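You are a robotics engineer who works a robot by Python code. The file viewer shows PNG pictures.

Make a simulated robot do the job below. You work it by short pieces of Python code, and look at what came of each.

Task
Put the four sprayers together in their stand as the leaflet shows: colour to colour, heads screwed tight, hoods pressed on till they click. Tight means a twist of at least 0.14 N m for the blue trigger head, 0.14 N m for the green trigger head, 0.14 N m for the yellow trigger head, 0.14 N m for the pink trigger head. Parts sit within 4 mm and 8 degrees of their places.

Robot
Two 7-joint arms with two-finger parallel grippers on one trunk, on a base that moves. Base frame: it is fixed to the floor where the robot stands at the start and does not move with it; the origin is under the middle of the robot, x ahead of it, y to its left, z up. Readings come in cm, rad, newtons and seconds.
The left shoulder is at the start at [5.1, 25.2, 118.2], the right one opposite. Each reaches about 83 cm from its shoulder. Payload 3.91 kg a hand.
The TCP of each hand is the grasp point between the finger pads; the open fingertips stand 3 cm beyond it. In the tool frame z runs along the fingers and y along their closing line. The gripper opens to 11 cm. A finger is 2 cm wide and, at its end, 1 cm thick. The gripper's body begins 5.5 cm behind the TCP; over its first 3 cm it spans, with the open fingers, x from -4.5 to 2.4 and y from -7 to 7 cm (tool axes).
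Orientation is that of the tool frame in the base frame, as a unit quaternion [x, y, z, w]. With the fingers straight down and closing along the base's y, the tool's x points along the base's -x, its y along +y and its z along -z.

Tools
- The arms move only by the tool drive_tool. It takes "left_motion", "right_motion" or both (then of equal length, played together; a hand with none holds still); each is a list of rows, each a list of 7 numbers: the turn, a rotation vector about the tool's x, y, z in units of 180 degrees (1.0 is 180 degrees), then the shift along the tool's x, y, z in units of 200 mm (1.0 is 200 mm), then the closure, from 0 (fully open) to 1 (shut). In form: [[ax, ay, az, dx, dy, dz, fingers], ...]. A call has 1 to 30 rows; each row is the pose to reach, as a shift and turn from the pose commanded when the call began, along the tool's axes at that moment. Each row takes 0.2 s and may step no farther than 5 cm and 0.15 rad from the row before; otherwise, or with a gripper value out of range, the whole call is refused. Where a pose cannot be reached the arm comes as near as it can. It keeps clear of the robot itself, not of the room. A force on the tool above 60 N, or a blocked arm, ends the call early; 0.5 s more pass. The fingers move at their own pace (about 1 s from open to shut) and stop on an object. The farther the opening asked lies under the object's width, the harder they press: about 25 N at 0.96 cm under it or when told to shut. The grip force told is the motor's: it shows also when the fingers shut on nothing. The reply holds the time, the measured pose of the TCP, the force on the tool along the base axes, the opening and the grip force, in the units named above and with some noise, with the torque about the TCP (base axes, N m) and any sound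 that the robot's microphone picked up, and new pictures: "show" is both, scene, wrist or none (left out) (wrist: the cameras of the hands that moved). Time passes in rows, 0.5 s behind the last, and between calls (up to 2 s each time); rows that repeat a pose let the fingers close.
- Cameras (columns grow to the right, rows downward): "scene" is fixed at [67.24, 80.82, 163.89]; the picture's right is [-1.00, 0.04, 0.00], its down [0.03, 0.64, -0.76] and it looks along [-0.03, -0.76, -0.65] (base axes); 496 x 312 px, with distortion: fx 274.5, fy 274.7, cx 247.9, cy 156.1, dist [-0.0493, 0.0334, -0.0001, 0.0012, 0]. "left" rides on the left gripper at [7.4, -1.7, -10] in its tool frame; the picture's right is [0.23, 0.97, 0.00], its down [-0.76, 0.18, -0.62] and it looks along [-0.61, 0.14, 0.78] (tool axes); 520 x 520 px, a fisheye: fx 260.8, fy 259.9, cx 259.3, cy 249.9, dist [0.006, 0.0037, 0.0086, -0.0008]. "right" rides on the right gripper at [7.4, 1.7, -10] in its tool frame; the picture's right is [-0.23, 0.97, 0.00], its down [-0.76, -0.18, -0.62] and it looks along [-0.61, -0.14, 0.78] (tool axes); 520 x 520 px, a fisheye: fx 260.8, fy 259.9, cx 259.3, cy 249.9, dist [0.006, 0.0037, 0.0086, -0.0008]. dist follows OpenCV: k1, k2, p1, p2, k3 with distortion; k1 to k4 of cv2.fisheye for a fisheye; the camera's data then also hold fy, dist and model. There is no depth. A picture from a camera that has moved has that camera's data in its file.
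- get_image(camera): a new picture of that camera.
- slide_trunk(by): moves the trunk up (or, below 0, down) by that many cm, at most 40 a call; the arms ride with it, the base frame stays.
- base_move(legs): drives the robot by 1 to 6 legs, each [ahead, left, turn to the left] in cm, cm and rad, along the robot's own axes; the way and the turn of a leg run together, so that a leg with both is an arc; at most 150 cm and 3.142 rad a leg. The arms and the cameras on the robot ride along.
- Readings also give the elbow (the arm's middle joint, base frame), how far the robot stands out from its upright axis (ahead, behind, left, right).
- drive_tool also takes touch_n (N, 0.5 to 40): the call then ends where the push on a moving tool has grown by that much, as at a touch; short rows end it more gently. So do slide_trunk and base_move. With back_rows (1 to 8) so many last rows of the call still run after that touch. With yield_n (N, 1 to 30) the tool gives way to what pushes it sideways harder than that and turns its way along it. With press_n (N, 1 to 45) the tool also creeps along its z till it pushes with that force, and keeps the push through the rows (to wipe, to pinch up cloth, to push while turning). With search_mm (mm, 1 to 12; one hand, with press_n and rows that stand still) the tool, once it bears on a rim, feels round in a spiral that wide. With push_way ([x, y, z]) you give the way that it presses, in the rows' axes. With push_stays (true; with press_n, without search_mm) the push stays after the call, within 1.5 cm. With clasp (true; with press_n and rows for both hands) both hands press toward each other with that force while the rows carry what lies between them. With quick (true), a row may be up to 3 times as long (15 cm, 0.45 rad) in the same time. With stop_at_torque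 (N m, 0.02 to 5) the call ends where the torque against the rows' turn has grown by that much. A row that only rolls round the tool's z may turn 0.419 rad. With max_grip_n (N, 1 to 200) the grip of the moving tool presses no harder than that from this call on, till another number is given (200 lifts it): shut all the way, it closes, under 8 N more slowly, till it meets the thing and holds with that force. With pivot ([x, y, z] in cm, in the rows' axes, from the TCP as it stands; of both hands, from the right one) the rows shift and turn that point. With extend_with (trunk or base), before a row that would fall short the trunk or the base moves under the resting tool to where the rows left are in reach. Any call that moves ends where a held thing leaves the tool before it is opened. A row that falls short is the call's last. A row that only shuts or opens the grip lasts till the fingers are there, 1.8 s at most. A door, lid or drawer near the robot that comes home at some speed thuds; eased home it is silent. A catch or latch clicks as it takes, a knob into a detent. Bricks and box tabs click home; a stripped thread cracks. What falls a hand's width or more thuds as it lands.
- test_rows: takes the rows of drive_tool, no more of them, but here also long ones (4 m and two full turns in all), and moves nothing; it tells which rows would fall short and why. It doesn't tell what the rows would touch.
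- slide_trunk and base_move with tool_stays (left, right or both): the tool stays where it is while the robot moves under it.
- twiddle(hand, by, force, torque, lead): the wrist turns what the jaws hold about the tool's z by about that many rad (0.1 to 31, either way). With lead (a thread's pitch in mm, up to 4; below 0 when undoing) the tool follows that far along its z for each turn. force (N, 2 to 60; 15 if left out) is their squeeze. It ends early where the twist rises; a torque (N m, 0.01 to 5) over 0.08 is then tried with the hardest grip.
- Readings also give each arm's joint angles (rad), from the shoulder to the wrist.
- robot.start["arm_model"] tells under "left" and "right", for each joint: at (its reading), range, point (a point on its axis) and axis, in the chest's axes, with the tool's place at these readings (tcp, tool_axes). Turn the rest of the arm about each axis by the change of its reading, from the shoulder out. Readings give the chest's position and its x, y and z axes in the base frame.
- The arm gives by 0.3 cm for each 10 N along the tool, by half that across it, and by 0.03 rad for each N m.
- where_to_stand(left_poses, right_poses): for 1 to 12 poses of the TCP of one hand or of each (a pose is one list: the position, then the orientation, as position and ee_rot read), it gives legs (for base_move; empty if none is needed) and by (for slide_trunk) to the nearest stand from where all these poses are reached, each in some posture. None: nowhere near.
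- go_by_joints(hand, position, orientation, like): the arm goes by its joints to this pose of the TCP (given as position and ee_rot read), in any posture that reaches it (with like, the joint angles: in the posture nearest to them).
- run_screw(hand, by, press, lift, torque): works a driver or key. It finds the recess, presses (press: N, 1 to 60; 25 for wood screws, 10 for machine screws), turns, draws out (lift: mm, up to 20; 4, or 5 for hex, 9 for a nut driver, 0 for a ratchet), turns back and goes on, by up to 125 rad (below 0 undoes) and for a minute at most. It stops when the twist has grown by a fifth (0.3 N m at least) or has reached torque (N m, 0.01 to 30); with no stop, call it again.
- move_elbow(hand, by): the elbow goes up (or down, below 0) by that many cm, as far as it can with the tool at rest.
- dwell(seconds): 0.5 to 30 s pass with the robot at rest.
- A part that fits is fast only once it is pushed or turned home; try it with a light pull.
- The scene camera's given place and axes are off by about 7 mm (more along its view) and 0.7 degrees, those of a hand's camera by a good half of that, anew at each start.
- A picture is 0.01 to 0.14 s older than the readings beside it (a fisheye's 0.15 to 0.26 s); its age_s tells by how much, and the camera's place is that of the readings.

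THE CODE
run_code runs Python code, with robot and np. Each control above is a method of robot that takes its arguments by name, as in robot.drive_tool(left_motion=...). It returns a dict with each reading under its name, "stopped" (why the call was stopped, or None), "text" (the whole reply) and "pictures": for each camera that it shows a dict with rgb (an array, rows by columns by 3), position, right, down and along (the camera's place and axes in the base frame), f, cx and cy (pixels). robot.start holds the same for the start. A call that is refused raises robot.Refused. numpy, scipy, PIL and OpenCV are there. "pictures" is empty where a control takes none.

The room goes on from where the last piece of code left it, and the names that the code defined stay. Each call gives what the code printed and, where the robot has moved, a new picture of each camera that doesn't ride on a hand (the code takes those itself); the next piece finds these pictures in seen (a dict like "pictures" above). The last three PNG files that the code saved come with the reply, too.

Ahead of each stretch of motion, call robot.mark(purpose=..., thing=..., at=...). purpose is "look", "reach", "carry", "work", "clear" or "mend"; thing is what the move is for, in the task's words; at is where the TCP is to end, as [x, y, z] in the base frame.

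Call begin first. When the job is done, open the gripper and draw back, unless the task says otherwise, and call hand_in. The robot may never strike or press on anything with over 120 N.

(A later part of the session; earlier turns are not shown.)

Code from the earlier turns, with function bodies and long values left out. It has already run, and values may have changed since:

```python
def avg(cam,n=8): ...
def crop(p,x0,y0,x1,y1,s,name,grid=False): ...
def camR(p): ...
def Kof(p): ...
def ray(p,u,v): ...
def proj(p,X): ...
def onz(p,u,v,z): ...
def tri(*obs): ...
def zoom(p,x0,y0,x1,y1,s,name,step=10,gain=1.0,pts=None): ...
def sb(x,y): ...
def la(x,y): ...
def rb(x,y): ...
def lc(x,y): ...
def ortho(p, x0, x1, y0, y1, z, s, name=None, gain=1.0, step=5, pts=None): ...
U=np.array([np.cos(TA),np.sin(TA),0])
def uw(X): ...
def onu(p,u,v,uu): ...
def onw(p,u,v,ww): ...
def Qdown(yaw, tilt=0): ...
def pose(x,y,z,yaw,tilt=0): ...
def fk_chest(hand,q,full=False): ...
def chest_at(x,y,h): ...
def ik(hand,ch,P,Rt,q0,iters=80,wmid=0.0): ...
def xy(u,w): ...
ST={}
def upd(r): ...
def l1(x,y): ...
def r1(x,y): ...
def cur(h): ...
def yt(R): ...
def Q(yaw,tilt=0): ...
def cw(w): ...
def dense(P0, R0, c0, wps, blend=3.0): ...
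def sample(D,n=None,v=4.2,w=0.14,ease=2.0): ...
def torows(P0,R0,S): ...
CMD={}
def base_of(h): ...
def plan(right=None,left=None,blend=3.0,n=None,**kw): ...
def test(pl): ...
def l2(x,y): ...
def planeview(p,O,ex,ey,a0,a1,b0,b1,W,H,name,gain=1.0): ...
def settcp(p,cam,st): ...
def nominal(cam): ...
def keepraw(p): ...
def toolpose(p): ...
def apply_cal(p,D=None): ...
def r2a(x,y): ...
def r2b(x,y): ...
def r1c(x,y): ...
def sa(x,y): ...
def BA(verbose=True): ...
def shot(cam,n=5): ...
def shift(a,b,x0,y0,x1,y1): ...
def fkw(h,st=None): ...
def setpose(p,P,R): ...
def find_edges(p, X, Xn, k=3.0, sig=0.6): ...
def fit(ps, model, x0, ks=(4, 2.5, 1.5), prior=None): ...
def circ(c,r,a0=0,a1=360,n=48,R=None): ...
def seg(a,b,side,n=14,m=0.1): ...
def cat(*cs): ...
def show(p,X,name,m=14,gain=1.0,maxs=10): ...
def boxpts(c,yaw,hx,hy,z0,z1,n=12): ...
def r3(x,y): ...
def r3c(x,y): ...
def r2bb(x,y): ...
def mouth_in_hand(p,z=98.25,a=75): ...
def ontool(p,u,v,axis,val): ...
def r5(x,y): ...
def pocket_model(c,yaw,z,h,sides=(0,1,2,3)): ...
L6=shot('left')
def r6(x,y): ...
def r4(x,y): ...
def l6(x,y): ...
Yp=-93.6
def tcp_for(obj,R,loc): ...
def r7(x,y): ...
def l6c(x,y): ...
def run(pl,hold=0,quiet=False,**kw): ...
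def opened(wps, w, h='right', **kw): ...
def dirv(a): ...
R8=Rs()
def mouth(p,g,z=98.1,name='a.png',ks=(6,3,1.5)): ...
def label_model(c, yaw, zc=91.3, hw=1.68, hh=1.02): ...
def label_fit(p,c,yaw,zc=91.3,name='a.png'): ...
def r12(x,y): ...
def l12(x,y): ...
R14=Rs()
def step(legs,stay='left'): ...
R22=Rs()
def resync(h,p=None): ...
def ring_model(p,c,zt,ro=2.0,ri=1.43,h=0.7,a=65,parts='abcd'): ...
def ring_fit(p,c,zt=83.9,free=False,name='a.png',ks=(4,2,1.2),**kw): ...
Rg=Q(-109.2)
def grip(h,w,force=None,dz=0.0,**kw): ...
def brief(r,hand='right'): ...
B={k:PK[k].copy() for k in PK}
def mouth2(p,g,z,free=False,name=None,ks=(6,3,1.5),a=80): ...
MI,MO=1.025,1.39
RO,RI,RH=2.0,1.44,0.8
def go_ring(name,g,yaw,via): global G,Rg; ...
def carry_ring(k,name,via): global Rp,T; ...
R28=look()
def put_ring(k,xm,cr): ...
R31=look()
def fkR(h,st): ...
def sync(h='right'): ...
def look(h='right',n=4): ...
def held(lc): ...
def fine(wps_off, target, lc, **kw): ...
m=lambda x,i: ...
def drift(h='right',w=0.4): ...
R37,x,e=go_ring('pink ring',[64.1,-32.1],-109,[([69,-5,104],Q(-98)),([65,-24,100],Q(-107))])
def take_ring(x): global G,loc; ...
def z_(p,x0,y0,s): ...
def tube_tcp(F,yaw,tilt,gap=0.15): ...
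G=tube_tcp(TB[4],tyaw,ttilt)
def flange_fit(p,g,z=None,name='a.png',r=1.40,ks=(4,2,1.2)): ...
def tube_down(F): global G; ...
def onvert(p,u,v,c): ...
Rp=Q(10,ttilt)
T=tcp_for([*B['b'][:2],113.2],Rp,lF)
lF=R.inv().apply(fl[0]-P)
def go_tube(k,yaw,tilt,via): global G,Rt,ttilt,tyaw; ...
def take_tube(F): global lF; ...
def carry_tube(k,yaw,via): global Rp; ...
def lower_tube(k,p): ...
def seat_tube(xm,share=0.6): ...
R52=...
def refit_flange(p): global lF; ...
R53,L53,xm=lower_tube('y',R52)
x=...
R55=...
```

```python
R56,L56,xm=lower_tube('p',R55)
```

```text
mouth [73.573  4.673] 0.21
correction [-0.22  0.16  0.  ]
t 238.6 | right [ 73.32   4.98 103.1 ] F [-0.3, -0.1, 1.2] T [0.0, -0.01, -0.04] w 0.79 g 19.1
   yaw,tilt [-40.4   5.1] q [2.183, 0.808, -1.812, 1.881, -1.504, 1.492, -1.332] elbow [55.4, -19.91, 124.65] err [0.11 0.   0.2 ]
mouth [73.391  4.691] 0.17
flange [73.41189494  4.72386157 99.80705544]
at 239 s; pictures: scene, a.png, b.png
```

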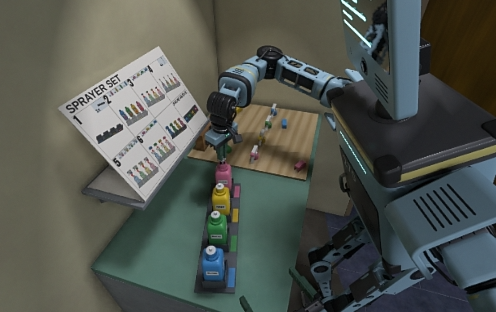

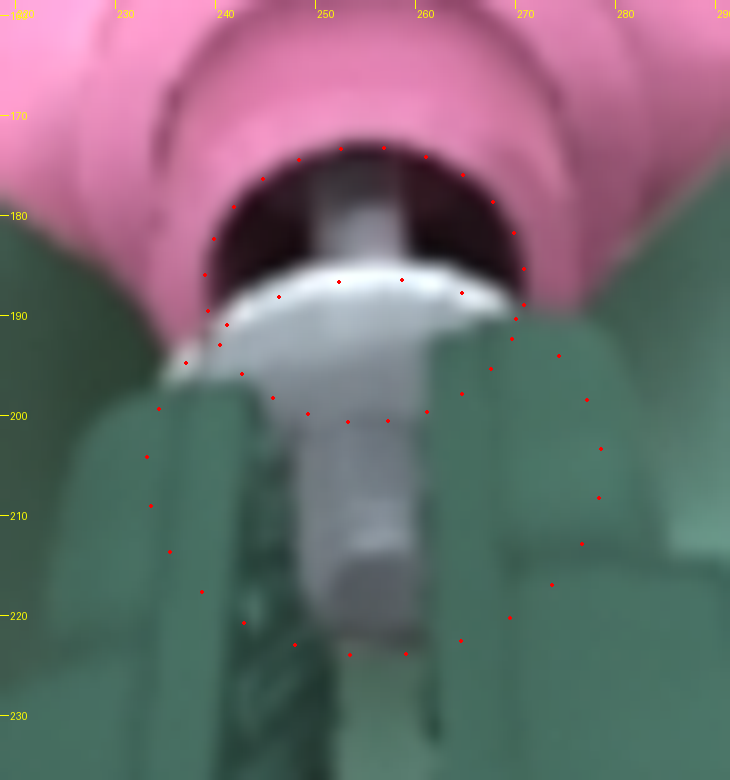

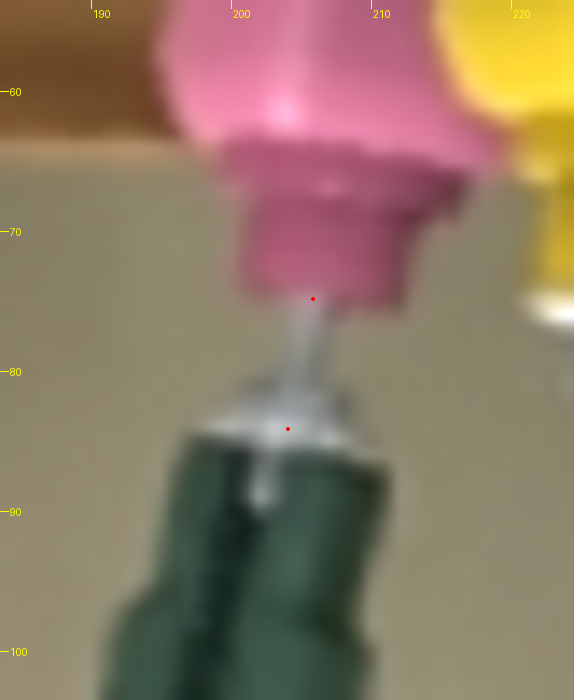

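```python
print(seat_tube(xm+[0.05,0],0.6))
zoom(R37,70,105,190,235,7,'a.png'); zoom(R31,290,25,380,160,7,'b.png')
```

```text
correction [ 0.03 -0.03  0.  ]
t 241.0 | right [ 73.38   4.93 101.17] F [0.2, 0.8, -0.4] T [-0.01, 0.03, -0.01] w 0.79 g 19.1
   >> stopped in row 10 (right hand): the force on the tool changed by as much as was asked; the commanded pose now lies on the row's line, as far along as the tool got
   yaw,tilt [-40.4   5.1] q [2.143, 0.806, -1.822, 1.881, -1.543, 1.461, -1.325] elbow [55.8, -19.9, 123.71] err [ 0.15 -0.03  0.97]
   cmd now [ 73.23   4.96 101.01] [-40.   5.]
flange z 97.76
True
at 241 s; pictures: scene, c.png, a.png, b.png
```

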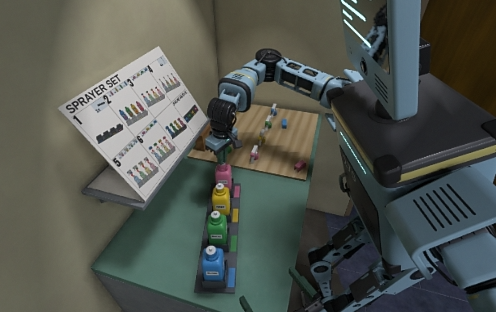

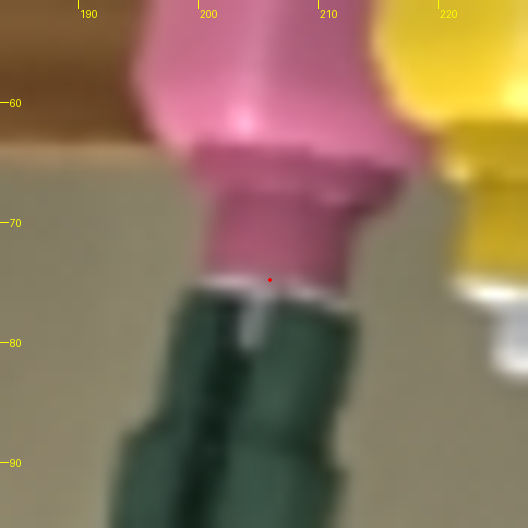

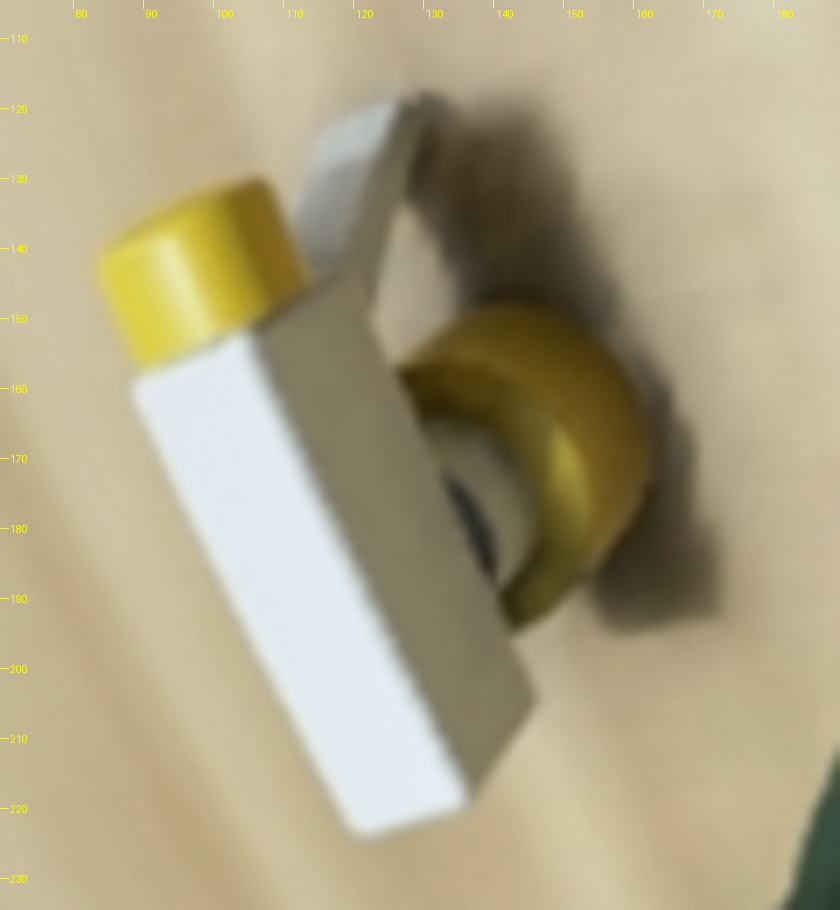

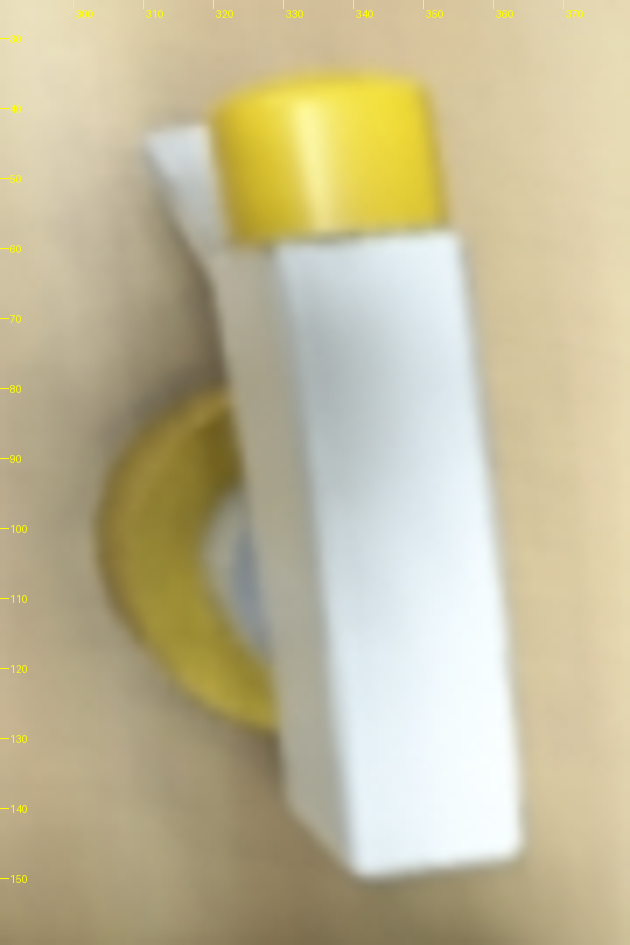

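```python
a37=z_(R37,70,105,7); a31=z_(R31,290,25,7)
o={'TF-':tri(a31(278,246),a37(133,381)),'TF+':tri(a31(459,233),a37(250,331)),'TR-':tri(a31(356,879),a37(356,838)),'TR+':tri(a31(524,855),a37(469,802))}
for k,v in o.items(): print(k,v,uw(v[0]))
def head_frame(c,yaw): return np.array([c[0],c[1],0.]),dirv(yaw),dirv(yaw+90),np.array([0,0,1.])
def body_top(c,yaw,zt,xf,xr,hw):
    O,f,s,z=head_frame(c,yaw); O=O+zt*z
    return cat(seg(O+xf*f+hw*s,O-xr*f+hw*s,s,20),seg(O+xf*f-hw*s,O-xr*f-hw*s,-s,20),seg(O+xf*f-hw*s,O+xf*f+hw*s,f,8,.2),seg(O-xr*f-hw*s,O-xr*f+hw*s,-f,8,.2))
uu=(o['TF+'][0]@U+o['TR+'][0]@U)/2
print('bottom rear',uw(onu(*a37(538,700),uu)),'bottom front',uw(onu(*a37(345,270),uu)),'trigger tip',uw(onu(*a37(400,100),uu-.25)),uw(onu(*a37(440,95),uu-.25)),'nozzle',uw(onu(*a37(262,178),uu-.2)))
# collar from both pictures
def m(x,i):
    if i==0: return cat(circ([x[0],x[1],83.2],x[2],-60,40,24),circ([x[0],x[1],x[3]],x[2],-90,-45,10))
    return circ([x[0],x[1],83.2],x[2],120,200,24)
x,e=fit([R37,R31],m,[56.1,-27.0,1.7,85.0],ks=(5,3,1.5)); print(x,e,uw(x[:2]))
show(R37,m(x,0)[0],'a.png',m=30); show(R31,m(x,1)[0],'b.png',m=30)
zoom(L6,125,10,170,48,24,'c.png',gain=1.5)
```

```text
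TF- (array([ 56.66, -23.75,  88.53]), [0.01, 0.01]) [61.3 -4.  88.5]
TF+ (array([ 58.04, -24.25,  88.5 ]), [0.0, 0.0]) [62.8 -4.  88.5]
TR- (array([ 54.88, -28.72,  88.63]), [0.01, 0.01]) [61.2 -9.3 88.6]
TR+ (array([ 56.32, -29.18,  88.63]), [0.02, 0.02]) [62.8 -9.3 88.6]
bottom rear [62.8 -9.2 86.6] bottom front [62.8 -4.1 86.5] trigger tip [62.5 -2.7 83.6] [62.5 -2.9 82.6] nozzle [62.6 -2.8 87. ]
[ 56.3077016  -26.95484302   1.75503226  83.22687522] 0.143166534865437 [62.  -7.2]
at 241 s; pictures: a.png, b.png, c.png
```

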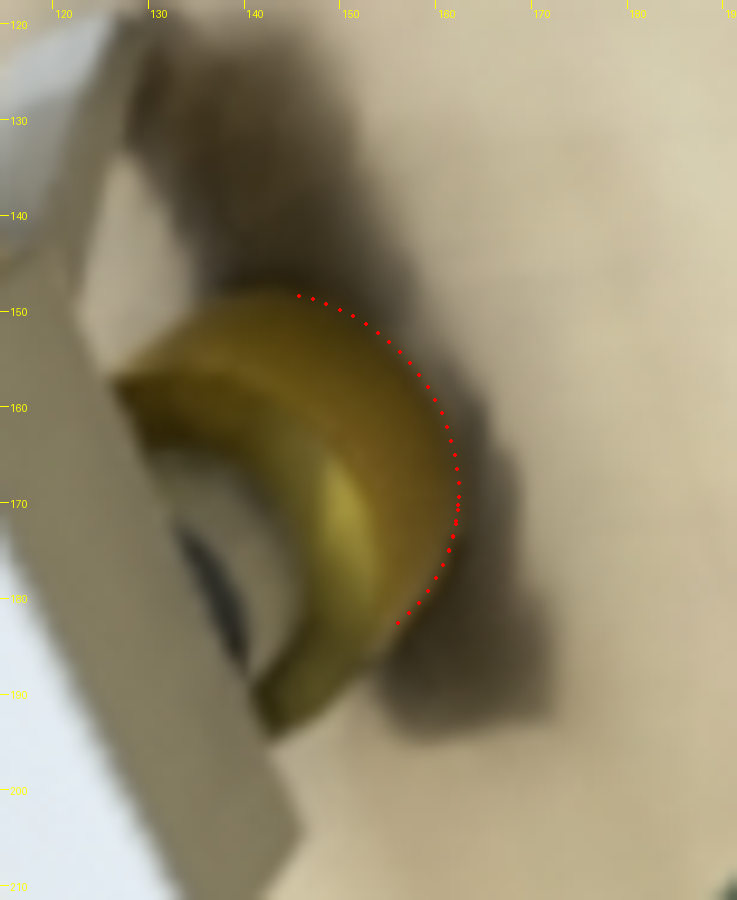

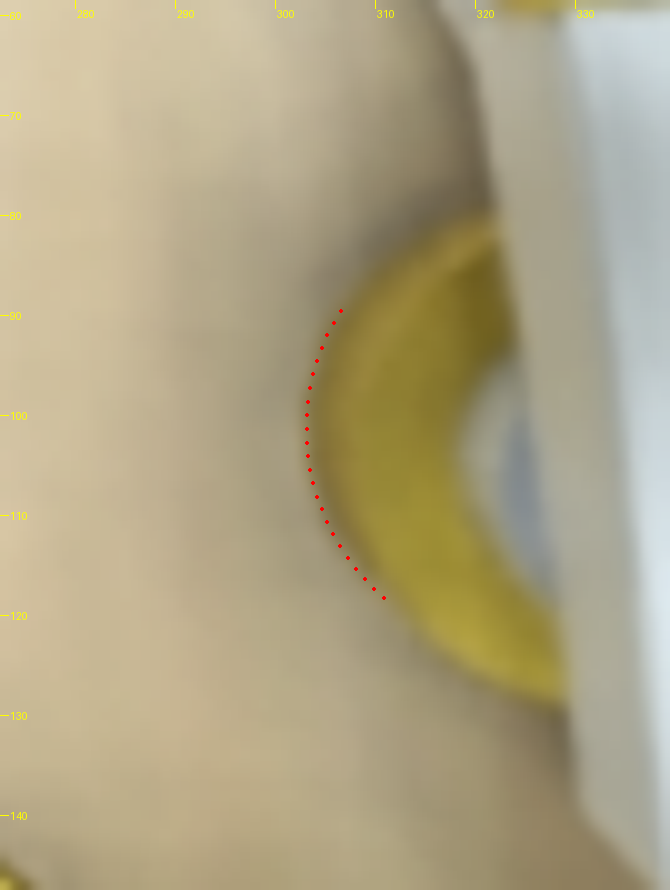

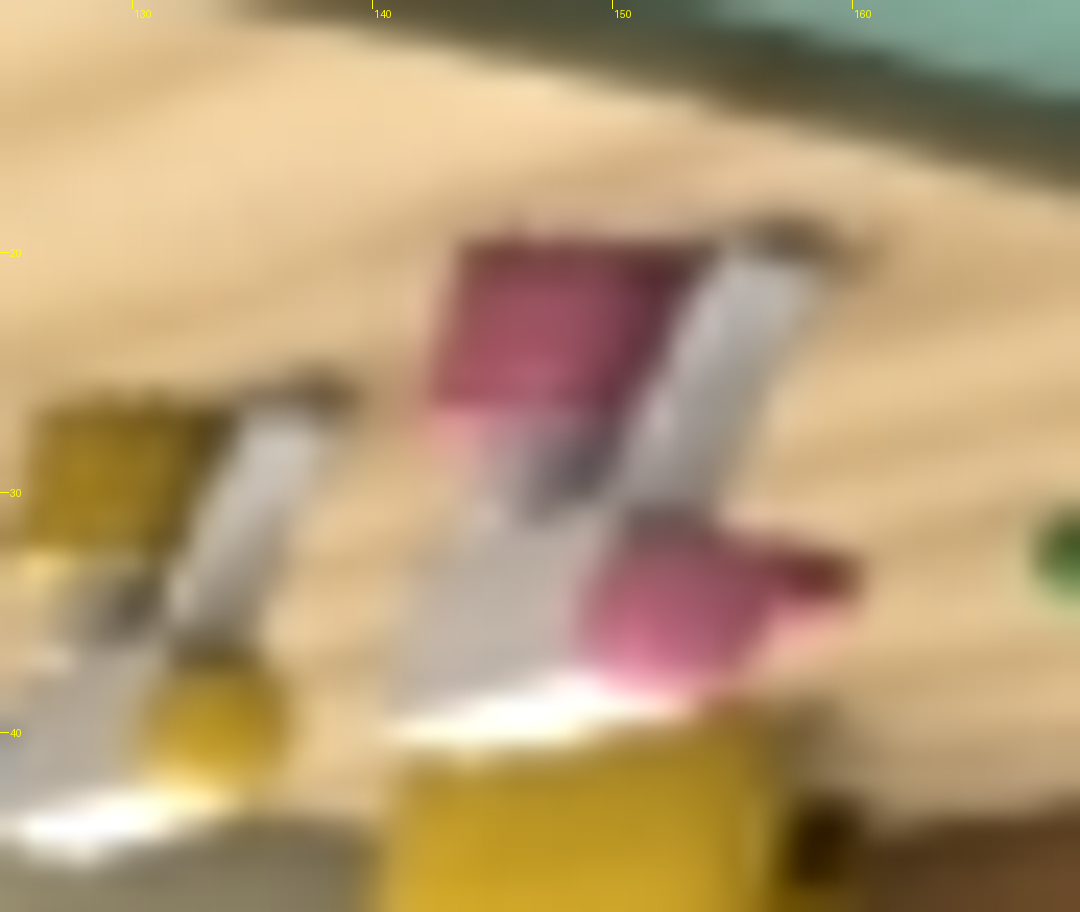

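```python
XF,XR,HW,HT=3.2,2.1,0.77,5.38
def head_fit(p,c,yaw,zt=88.58,free=False,name='a.png',ks=(5,2.5,1.3),mask=None):
    def m(x,i):
        X,Xs=body_top(x[:2],x[2],zt,XF,x[3] if free else XR,x[4] if free else HW)
        return (X,Xs) if mask is None else (X[mask],Xs[mask])
    x,e=fit(p,m,[c[0],c[1],yaw]+([XR,HW] if free else []),ks=ks); print('head',x.round(3),round(e,2))
    if name: show(p,np.vstack([m(x,0)[0],circ([x[0],x[1],zt-HT],1.75,n=36)[0]]),name,m=25)
    return x,e
HD={}
for k,p,w in[('b',R22,-33.4),('b',R8,-33.4),('g',R14,-20.3),('y',R31,-7.2),('y',R37,-7.2),('p',R28,5.9)]:
    x,e=head_fit(p,xy(62,w),71,free=True,name=None,ks=(7,4,2,1.3)); HD.setdefault(k,x[:3]); print(k,uw(x[:2]))
def go_head(k,name,via,open_w=2.4):
    global Rg,G
    drift(); P0,R0_=CMD['right']; Rg=Q(HD[k][2]-180); G=np.array([*HD[k][:2],89.55])
    pl=opened([(P0+[0,0,4.5],R0_)]+via+[(G+[0,0,11],Rg,cw(3.6)),(G+[0,0,6],Rg)],open_w,blend=3,ease=3); t=test(pl)
    if 'every row' not in t['text']: return None
    robot.mark(purpose='reach',thing=name,at=list(G))
    run(pl,hold=2); p=look(); x,e=head_fit(p,HD[k],HD[k][2],free=True); return p,x,e
HD['b']=np.array([*HD['b'][:2],71.0])
R57,x,e=go_head('b','blue trigger head',[([64,-12,105],Q(-60,2)),([52,-40,102],Q(-100))])
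```

```text
head [ 47.716 -51.646  70.366   2.137   0.946] 0.15
b [ 61.9 -33.3]
head [ 47.477 -51.748  71.451   2.174   0.844] 0.13
b [ 61.7 -33.5]
head [ 51.988 -39.397  70.688   2.098   0.762] 0.06
g [ 62.  -20.3]
head [ 56.265 -27.009  71.337   2.093   0.739] 0.19
y [62.  -7.2]
head [ 56.275 -26.994  70.536   2.107   0.772] 0.12
y [62.  -7.2]
head [ 60.601 -14.832  71.042   2.015   0.775] 0.09
p [62.1  5.7]
21 rows: every row is in reach
t 246.1 | right [ 47.65 -51.87  95.72] F [0.5, 0.3, -0.2] T [-0.06, 0.0, -0.02] w 3.66 g 0.1
   yaw,tilt [-109.    0.] q [2.269, 1.902, -1.868, 1.223, -1.679, 1.555, -1.852] elbow [24.52, -31.69, 115.5] err [-0.07 -0.22  0.17]
head [ 47.734 -51.488  70.711   2.176   0.861] 0.1
at 246 s; pictures: scene, a.png
```

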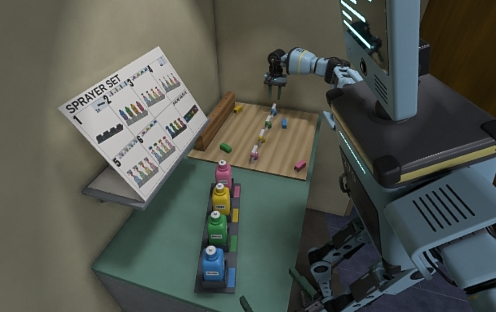

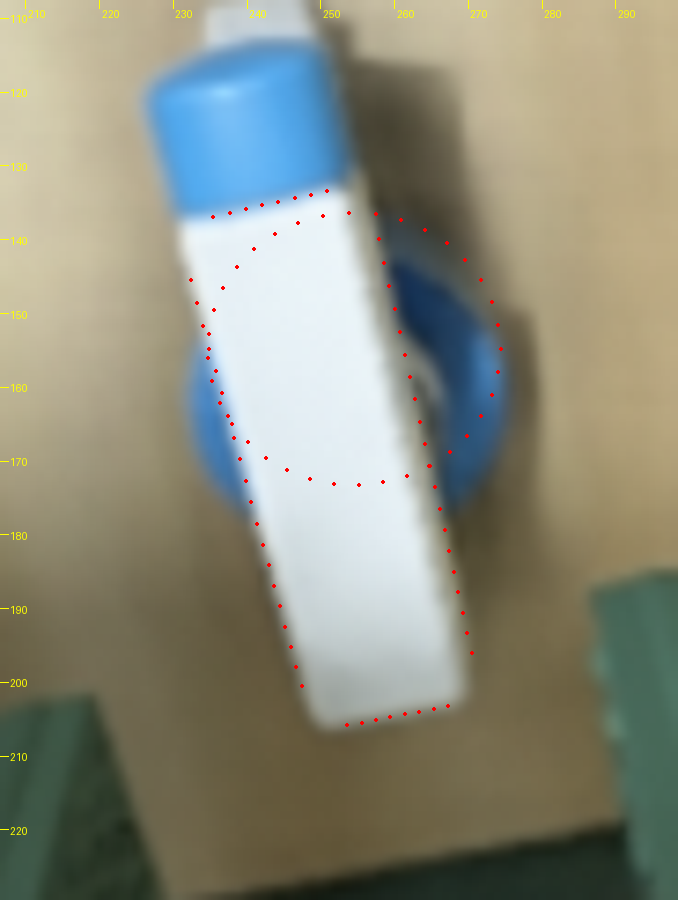

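```python
BH=2.0; CH=1.85; CR=1.75
def head_model(p,c,yaw,zt,xf=None,xr=None,hw=None,collar=True,side=(0.1,0.9)):
    xf=xf or XF; xr=xr or XR; hw=hw or HW
    O,f,s,z=head_frame(c,yaw); cs=(p['position']-O)@s; o=[]
    for sg in(1,-1):
        zz=zt-BH if sg*cs>hw else zt
        o.append(seg(O+xf*f+sg*hw*s+zz*z,O-xr*f+sg*hw*s+zz*z,sg*s,20))
    o+=[seg(O+xf*f-hw*s+zt*z,O+xf*f+hw*s+zt*z,f,10,.2),seg(O-xr*f-hw*s+zt*z,O-xr*f+hw*s+zt*z,-f,10,.2)]
    if collar:
        for sg in(1,-1): o.append(circ([c[0],c[1],zt-HT+CH],CR,yaw+sg*100,yaw+sg*140,10))
    return cat(*o)
def head_fit(p,c,yaw,zt=88.58,free=False,name='a.png',ks=(4,2,1.2),collar=True):
    m=lambda x,i: head_model(p,x[:2],x[2],zt,*(x[3:6] if free else []),collar=collar)
    x,e=fit(p,m,[c[0],c[1],yaw]+([XF,XR,HW] if free else []),ks=ks); print('head',x.round(3),round(e,2))
    if name: show(p,m(x,0)[0],name,m=25)
    return x,e
x,e=head_fit(R57,x,x[2],free=True); x,e=head_fit(R57,x,x[2],name=None)
drift(w=0.6); G=np.array([x[0],x[1],89.55]); Rg=Q(x[2]-180)
r=run(plan(right=[(G+[0,0,3.5],Rg),(G,Rg,cw(2.8))],v=1.5,blend=1),hold=1)
R58=look(); show(R58,head_model(R58,x,x[2],88.58)[0],'b.png',m=40)
```

```text
head [ 47.68  -51.497  70.782   3.226   2.15    0.813] 0.11
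head [ 47.655 -51.5    71.019] 0.32
t 248.2 | right [ 47.75 -51.42  89.53] F [-0.1, -0.2, -0.1] T [0.01, -0.01, 0.0] w 2.82 g 0.1
   yaw,tilt [-109.    0.] q [2.288, 1.887, -2.091, 1.194, -1.606, 1.363, -1.85] elbow [24.86, -31.88, 115.13] err [ 0.1   0.08 -0.02]
at 248 s; pictures: scene, a.png, b.png
```

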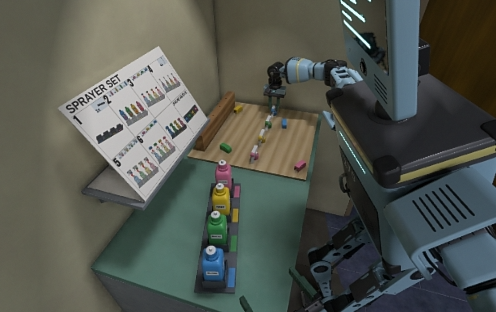

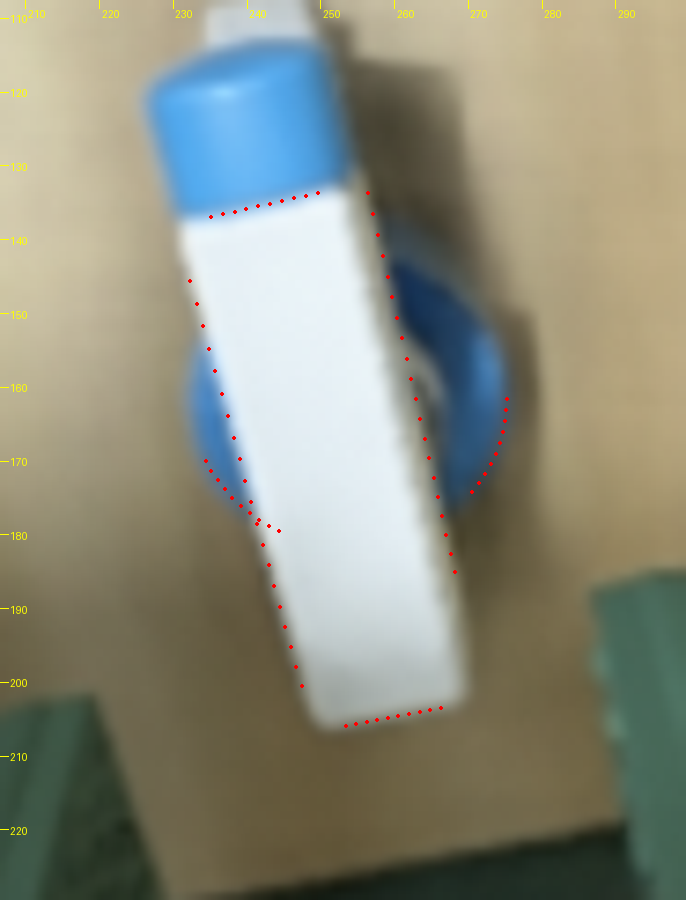

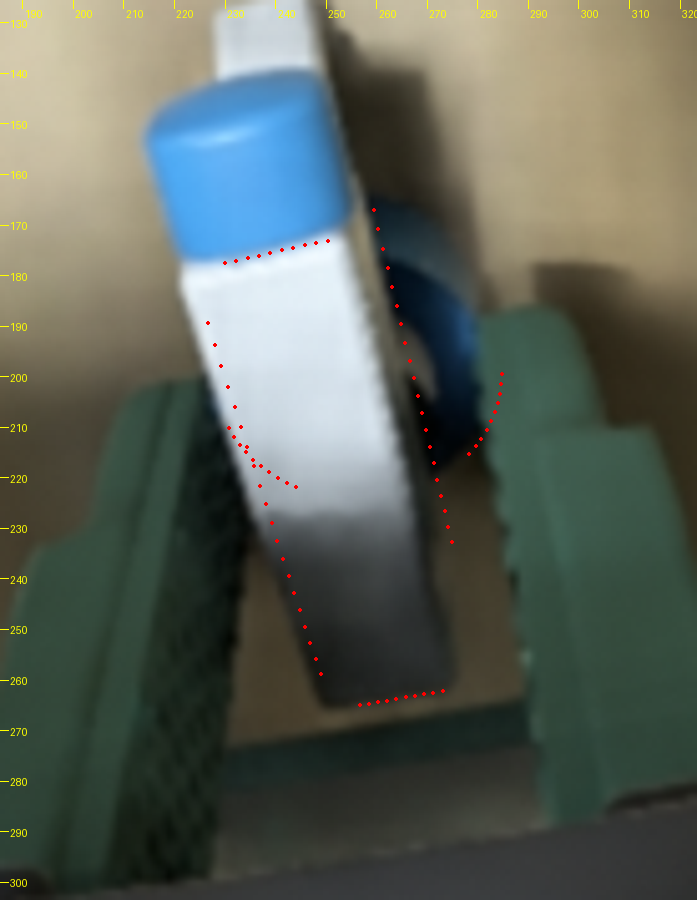

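```python
XF,XR,HW=3.22,2.14,0.8
r=grip('right',None,force=20)
R59=look(); P,R=fkR('right',ST)
def ends(p,c,yaw,zt,xf,xr):
    O,f,s,z=head_frame(c,yaw)
    return cat(seg(O+xf*f-HW*s+zt*z,O+xf*f+HW*s+zt*z,f,10,.2),seg(O-xr*f-HW*s+zt*z,O-xr*f+HW*s+zt*z,-f,10,.2),seg(O+xf*f+HW*s+zt*z,O+1.2*f+HW*s+zt*z,s,10))
ps=[R57,R58]; xx,e=fit(ps,lambda y,i:ends(ps[i],y[:2],x[2],y[2],XF,y[3]),[x[0],x[1],88.58,XR],ks=(3,1.5)); print('joint',xx.round(3),e)
def head_in_hand(p,zt,name='a.png'):
    P,R=toolpose(p); yw=yt(R)[0]+180
    y,e=fit(p,lambda y,i:ends(p,y[:2],yw,zt,XF,XR),P[:2],ks=(5,2.5,1.3)); y2,e2=fit(p,lambda y,i:ends(p,y[:2],yw,y[2],XF,XR),[*y,zt],ks=(2,1.3))
    l=R.inv().apply(np.r_[y,zt-HT]-P); l2=R.inv().apply(np.r_[y2[:2],y2[2]-HT]-P); print('collar mouth in tool',l.round(3),round(e,2),'free z',l2.round(3),round(e2,2))
    if name: show(p,ends(p,y,yw,zt,XF,XR)[0],name,m=40)
    return l,l2
l1_,l2_=head_in_hand(R59,88.58)
```

```text
t 249.2 | right [ 47.72 -51.42  89.54] F [-3.0, -0.7, -0.3] T [0.0, 0.08, -0.02] w 1.51 g 19.7
joint [ 47.605 -51.479  88.574   2.139] 0.2012344689136343
collar mouth in tool [-0.163  0.037  6.329] 0.08 free z [-0.165  0.038  6.334] 0.09
at 249 s; pictures: scene, a.png
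```

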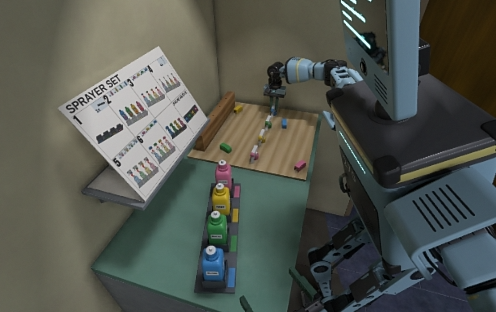

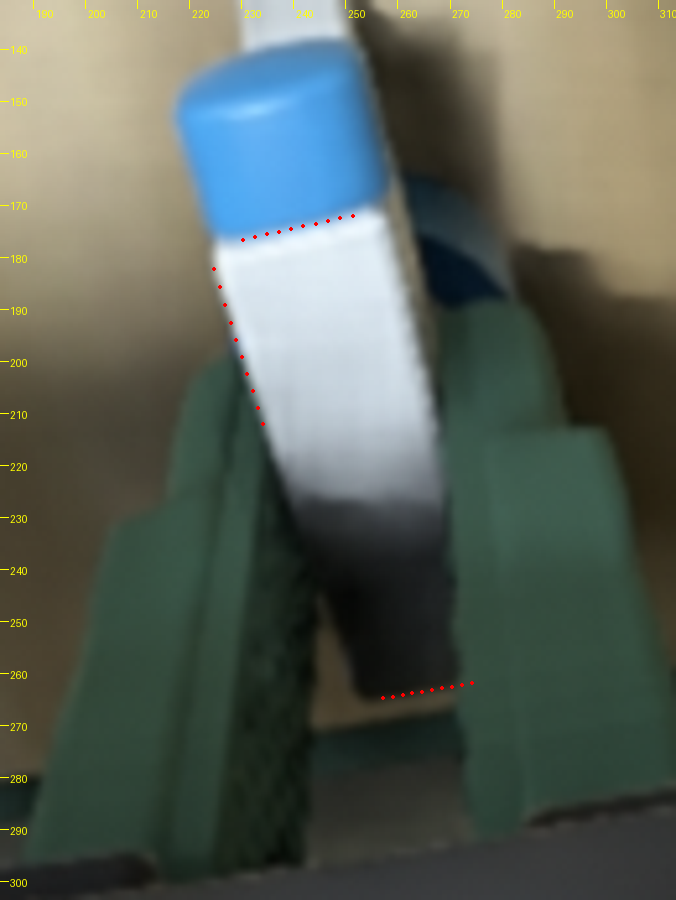

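```python
lH=np.array([l1_[0],0.02,l1_[2]])
def carry_head(k,name,via,yaw=Yp):
    global Rp,T
    drift(w=0.3); P,R=CMD['right']; Rp=Q(yaw); T=tcp_for([*B[k][:2],97.75],Rp,lH); H=T+Rp.apply([-1.5,-3.6,0])+[0,0,1.7]
    pl=plan(right=[(P+[0,0,9],R)]+via+[(H+[-2,-5,1],Rp),(H,Rp)],blend=3,ease=3); t=test(pl)
    if 'every row' not in t['text']: return None
    robot.mark(purpose='carry',thing=name,at=list(T-[0,0,1]))
    run(pl,hold=2); p=look(); x=flange_fit(p,B[k],97.7,r=1.35,ks=(4,2,1.3))
    P,R=fkR('right',ST); head_in_hand(p,held(lH)[2]+HT,name=None)
    zoom(p,160,90,380,280,5,'b.png',step=20)
    return p,x
R60,xf_=carry_head('b','blue trigger head',[([57,-25,104],Q(-104)),([66,10,107],Q(-98))])
L60=shot('left'); zoom(L60,240,40,370,170,8,'c.png',gain=1.4)
```

```text
28 rows: every row is in reach
t 255.3 | right [ 72.11  38.37 106.02] F [0.3, 0.7, 0.2] T [0.0, 0.01, -0.01] w 1.51 g 19.1
   yaw,tilt [-93.7   0. ] q [2.138, -0.117, -1.695, 1.168, -1.321, 1.518, -0.188] elbow [61.82, 9.56, 126.12] err [ 0.12 -0.11  0.24]
flange [75.593 39.494  1.348] 0.15
collar mouth in tool [-0.182  0.025  6.329] 0.15 free z [-0.154  0.037  6.272] 0.12
at 255 s; pictures: scene, a.png, b.png, c.png
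```

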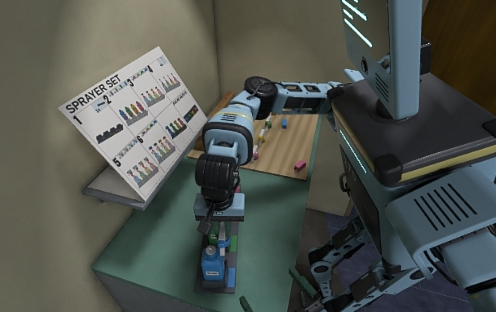

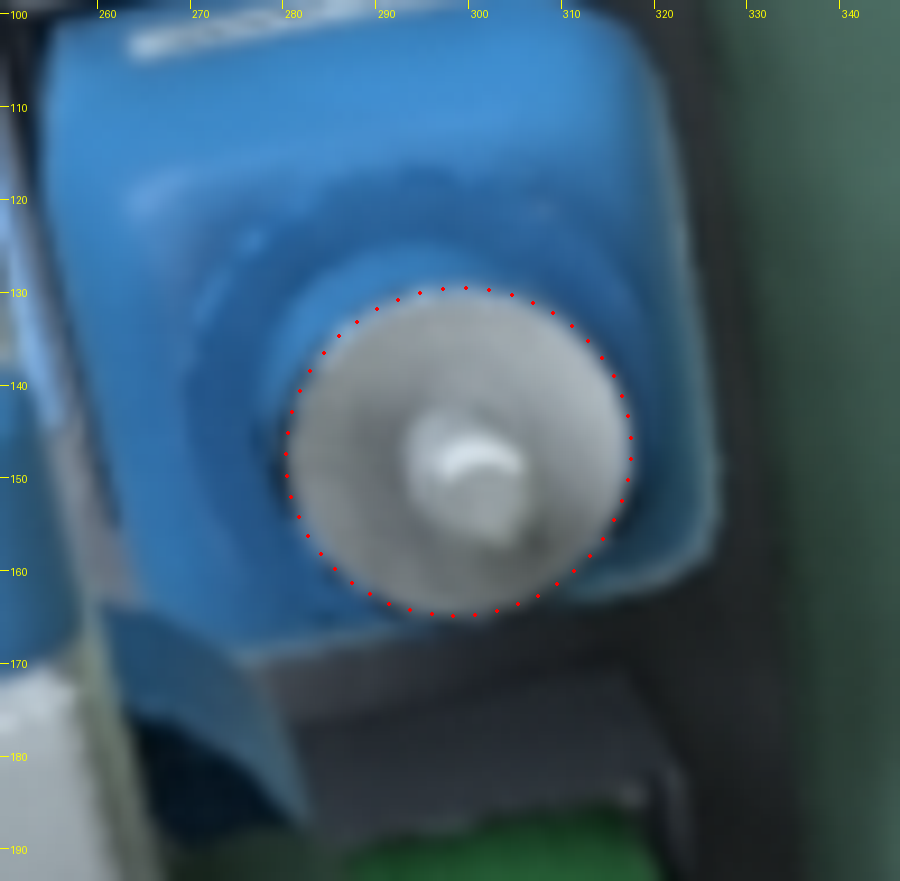

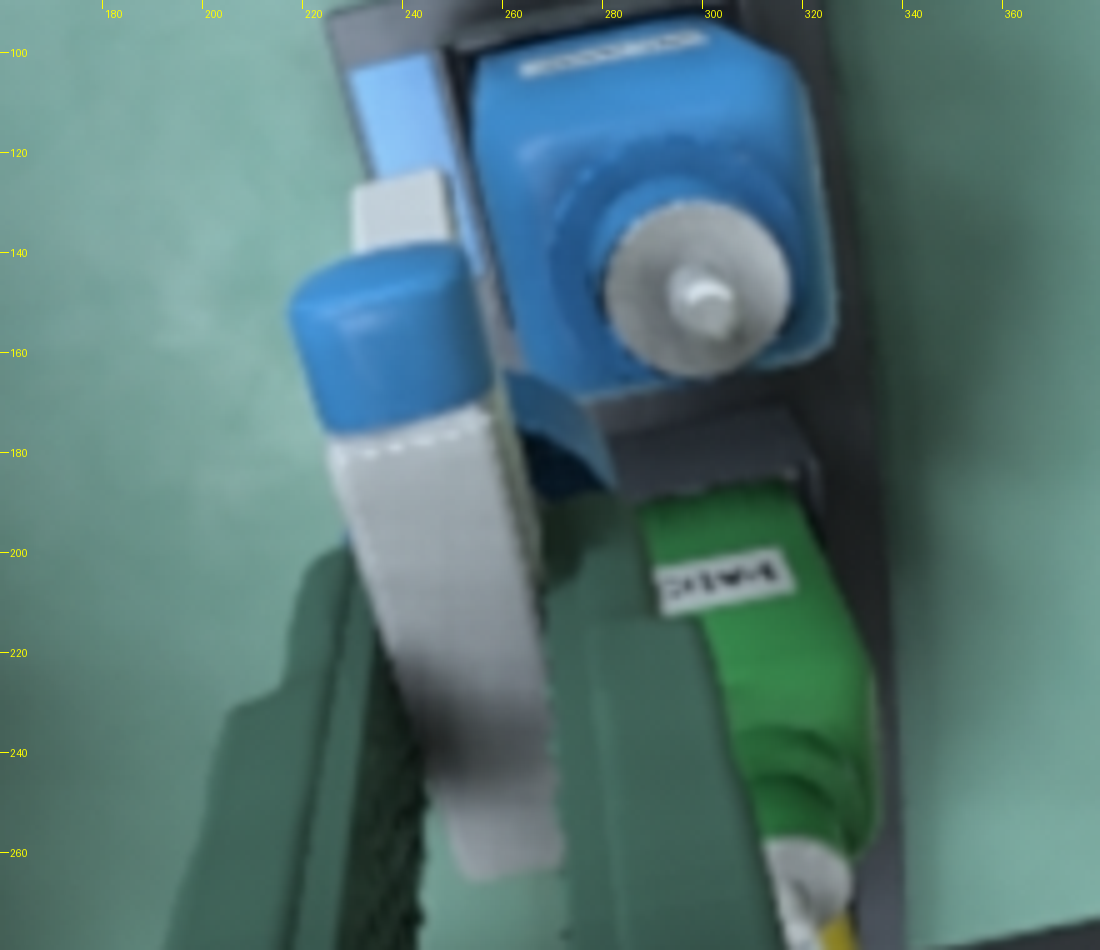

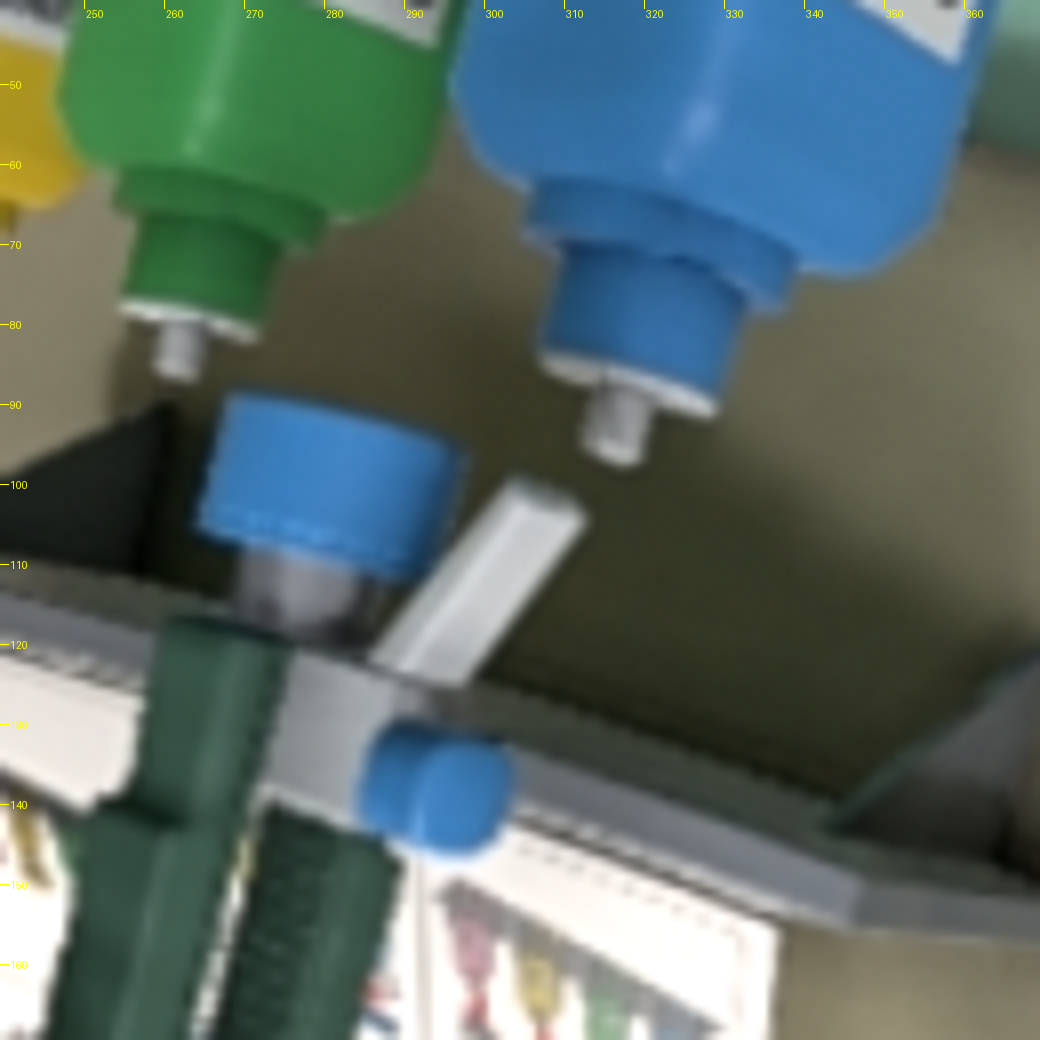

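```python
xm=xf_[:2].copy()
dz=98.15-held(lH)[2]
r=fine([(1,-0.3),(1,dz)],xm,lH,v=1.3,blend=0.3,hold=2)
c=held(lH); print(c,xm-c[:2]); L61=shot('left'); R61=look()
X=np.vstack([circ(c,CR,n=24)[0],circ(c+[0,0,CH],CR,n=24)[0],circ([*xm,97.6],MO,n=24)[0],circ([*xm,96.1],MO,n=24)[0]])
show(L61,X,'a.png',m=12,gain=1.4,maxs=16)
```

```text
correction [3.55 1.35 0.  ]
t 257.0 | right [ 75.68  39.86 104.27] F [0.6, 0.0, -0.3] T [-0.02, 0.04, -0.03] w 1.51 g 19.5
   yaw,tilt [-93.6  -0. ] q [2.086, -0.223, -1.714, 0.904, -1.342, 1.529, -0.344] elbow [60.77, 13.08, 123.85] err [0.14 0.03 0.08]
[75.66111497 39.52310099 98.10715777] [-0.06800419 -0.02885792]
at 257 s; pictures: scene, a.png
```

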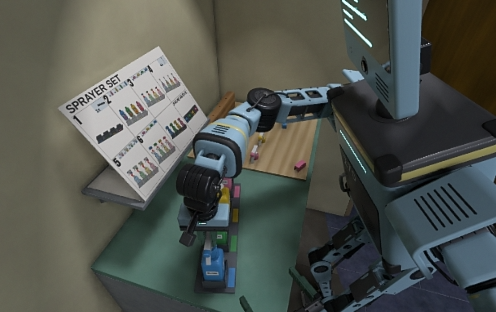

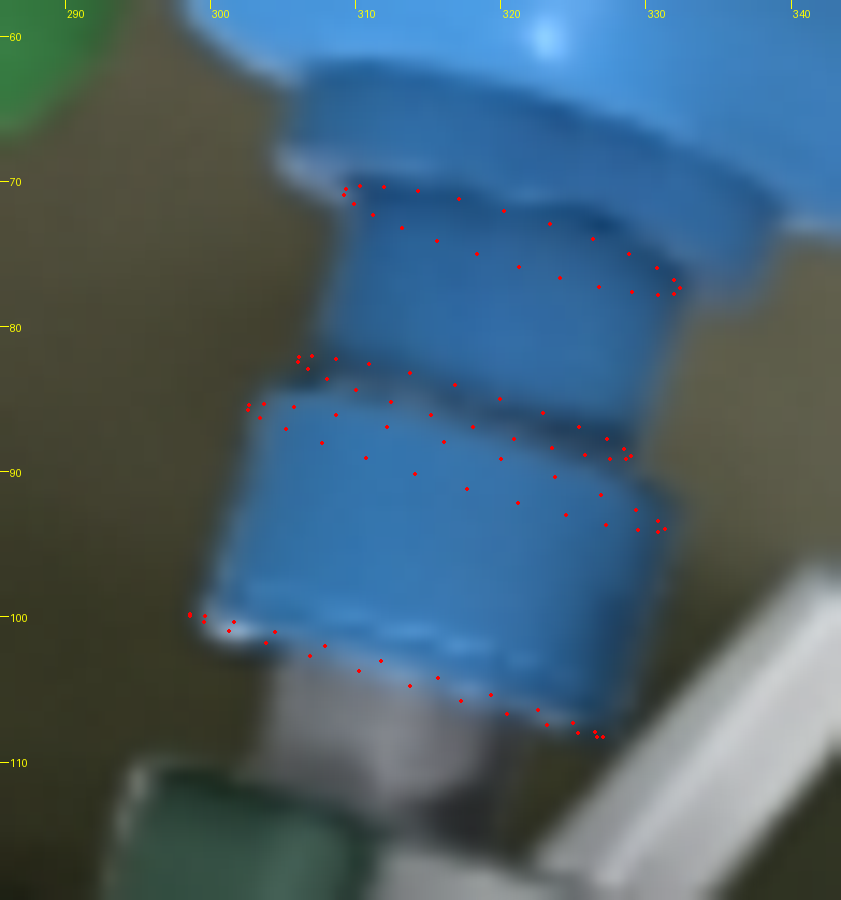

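```python
r=fine([(0.6,-0.15),(0.6,-2.3)],xm,lH,v=0.25,ease=1,blend=0.05,touch_n=4)
c=held(lH); print(c); L62=shot('left')
zoom(L62,290,55,350,115,14,'a.png',gain=1.4)
```

```text
correction [-0.07 -0.03  0.  ]
t 258.3 | right [ 75.69  39.76 104.17] F [0.1, 0.3, 0.2] T [0.01, -0.02, 0.04] w 1.51 g 19.2
   >> stopped in row 4 (right hand): the force on the tool changed by as much as was asked; the commanded pose now lies on the row's line, as far along as the tool got
   yaw,tilt [-93.7   0.1] q [2.082, -0.218, -1.714, 0.909, -1.344, 1.525, -0.342] elbow [60.72, 12.62, 123.86] err [ 0.19 -0.05  2.28]
   cmd now [ 75.52  39.82 104.1 ] [-93.6   0. ]
[75.69433981 39.41941994 97.90836645]
at 258 s; pictures: scene, a.png
```

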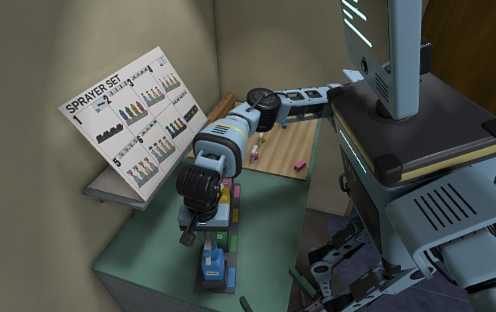

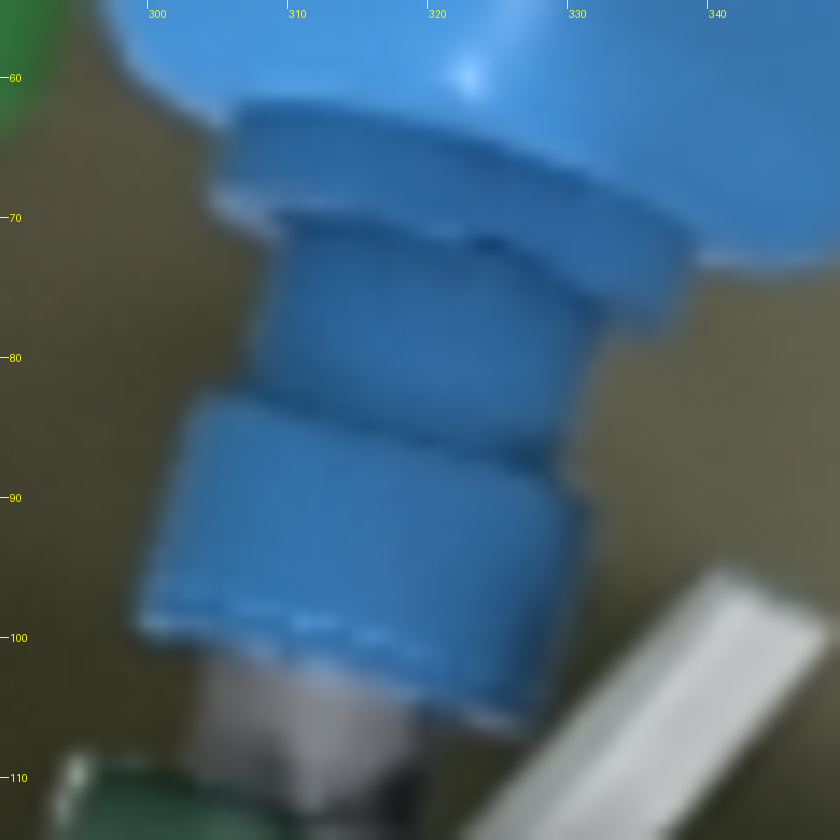

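```python
R62=look(); c=held(lH)
X=np.vstack([circ(c-[0,0,.1],CR,-10,90,n=14)[0],circ(c+[0,0,CH],CR,-10,90,n=14)[0],circ([*xm,96.0],MO,-10,90,n=14)[0],circ([*xm,96.0],RO,-10,90,n=14)[0]])
zoom(R62,235,130,310,205,12,'a.png',gain=1.8,pts=proj(R62,X)); zoom(R62,235,130,310,205,12,'b.png',gain=1.8)
X=np.vstack([circ(R60['tcp'][0] if 0 else (toolpose(R60)[0]+toolpose(R60)[1].apply(lH))-[0,0,.1],CR,-10,90,n=14)[0],circ((toolpose(R60)[0]+toolpose(R60)[1].apply(lH))+[0,0,CH],CR,-10,90,n=14)[0]])
zoom(R60,235,130,310,205,12,'c.png',gain=1.8,pts=proj(R60,X))
```

```text
at 258 s; pictures: a.png, b.png, c.png
```

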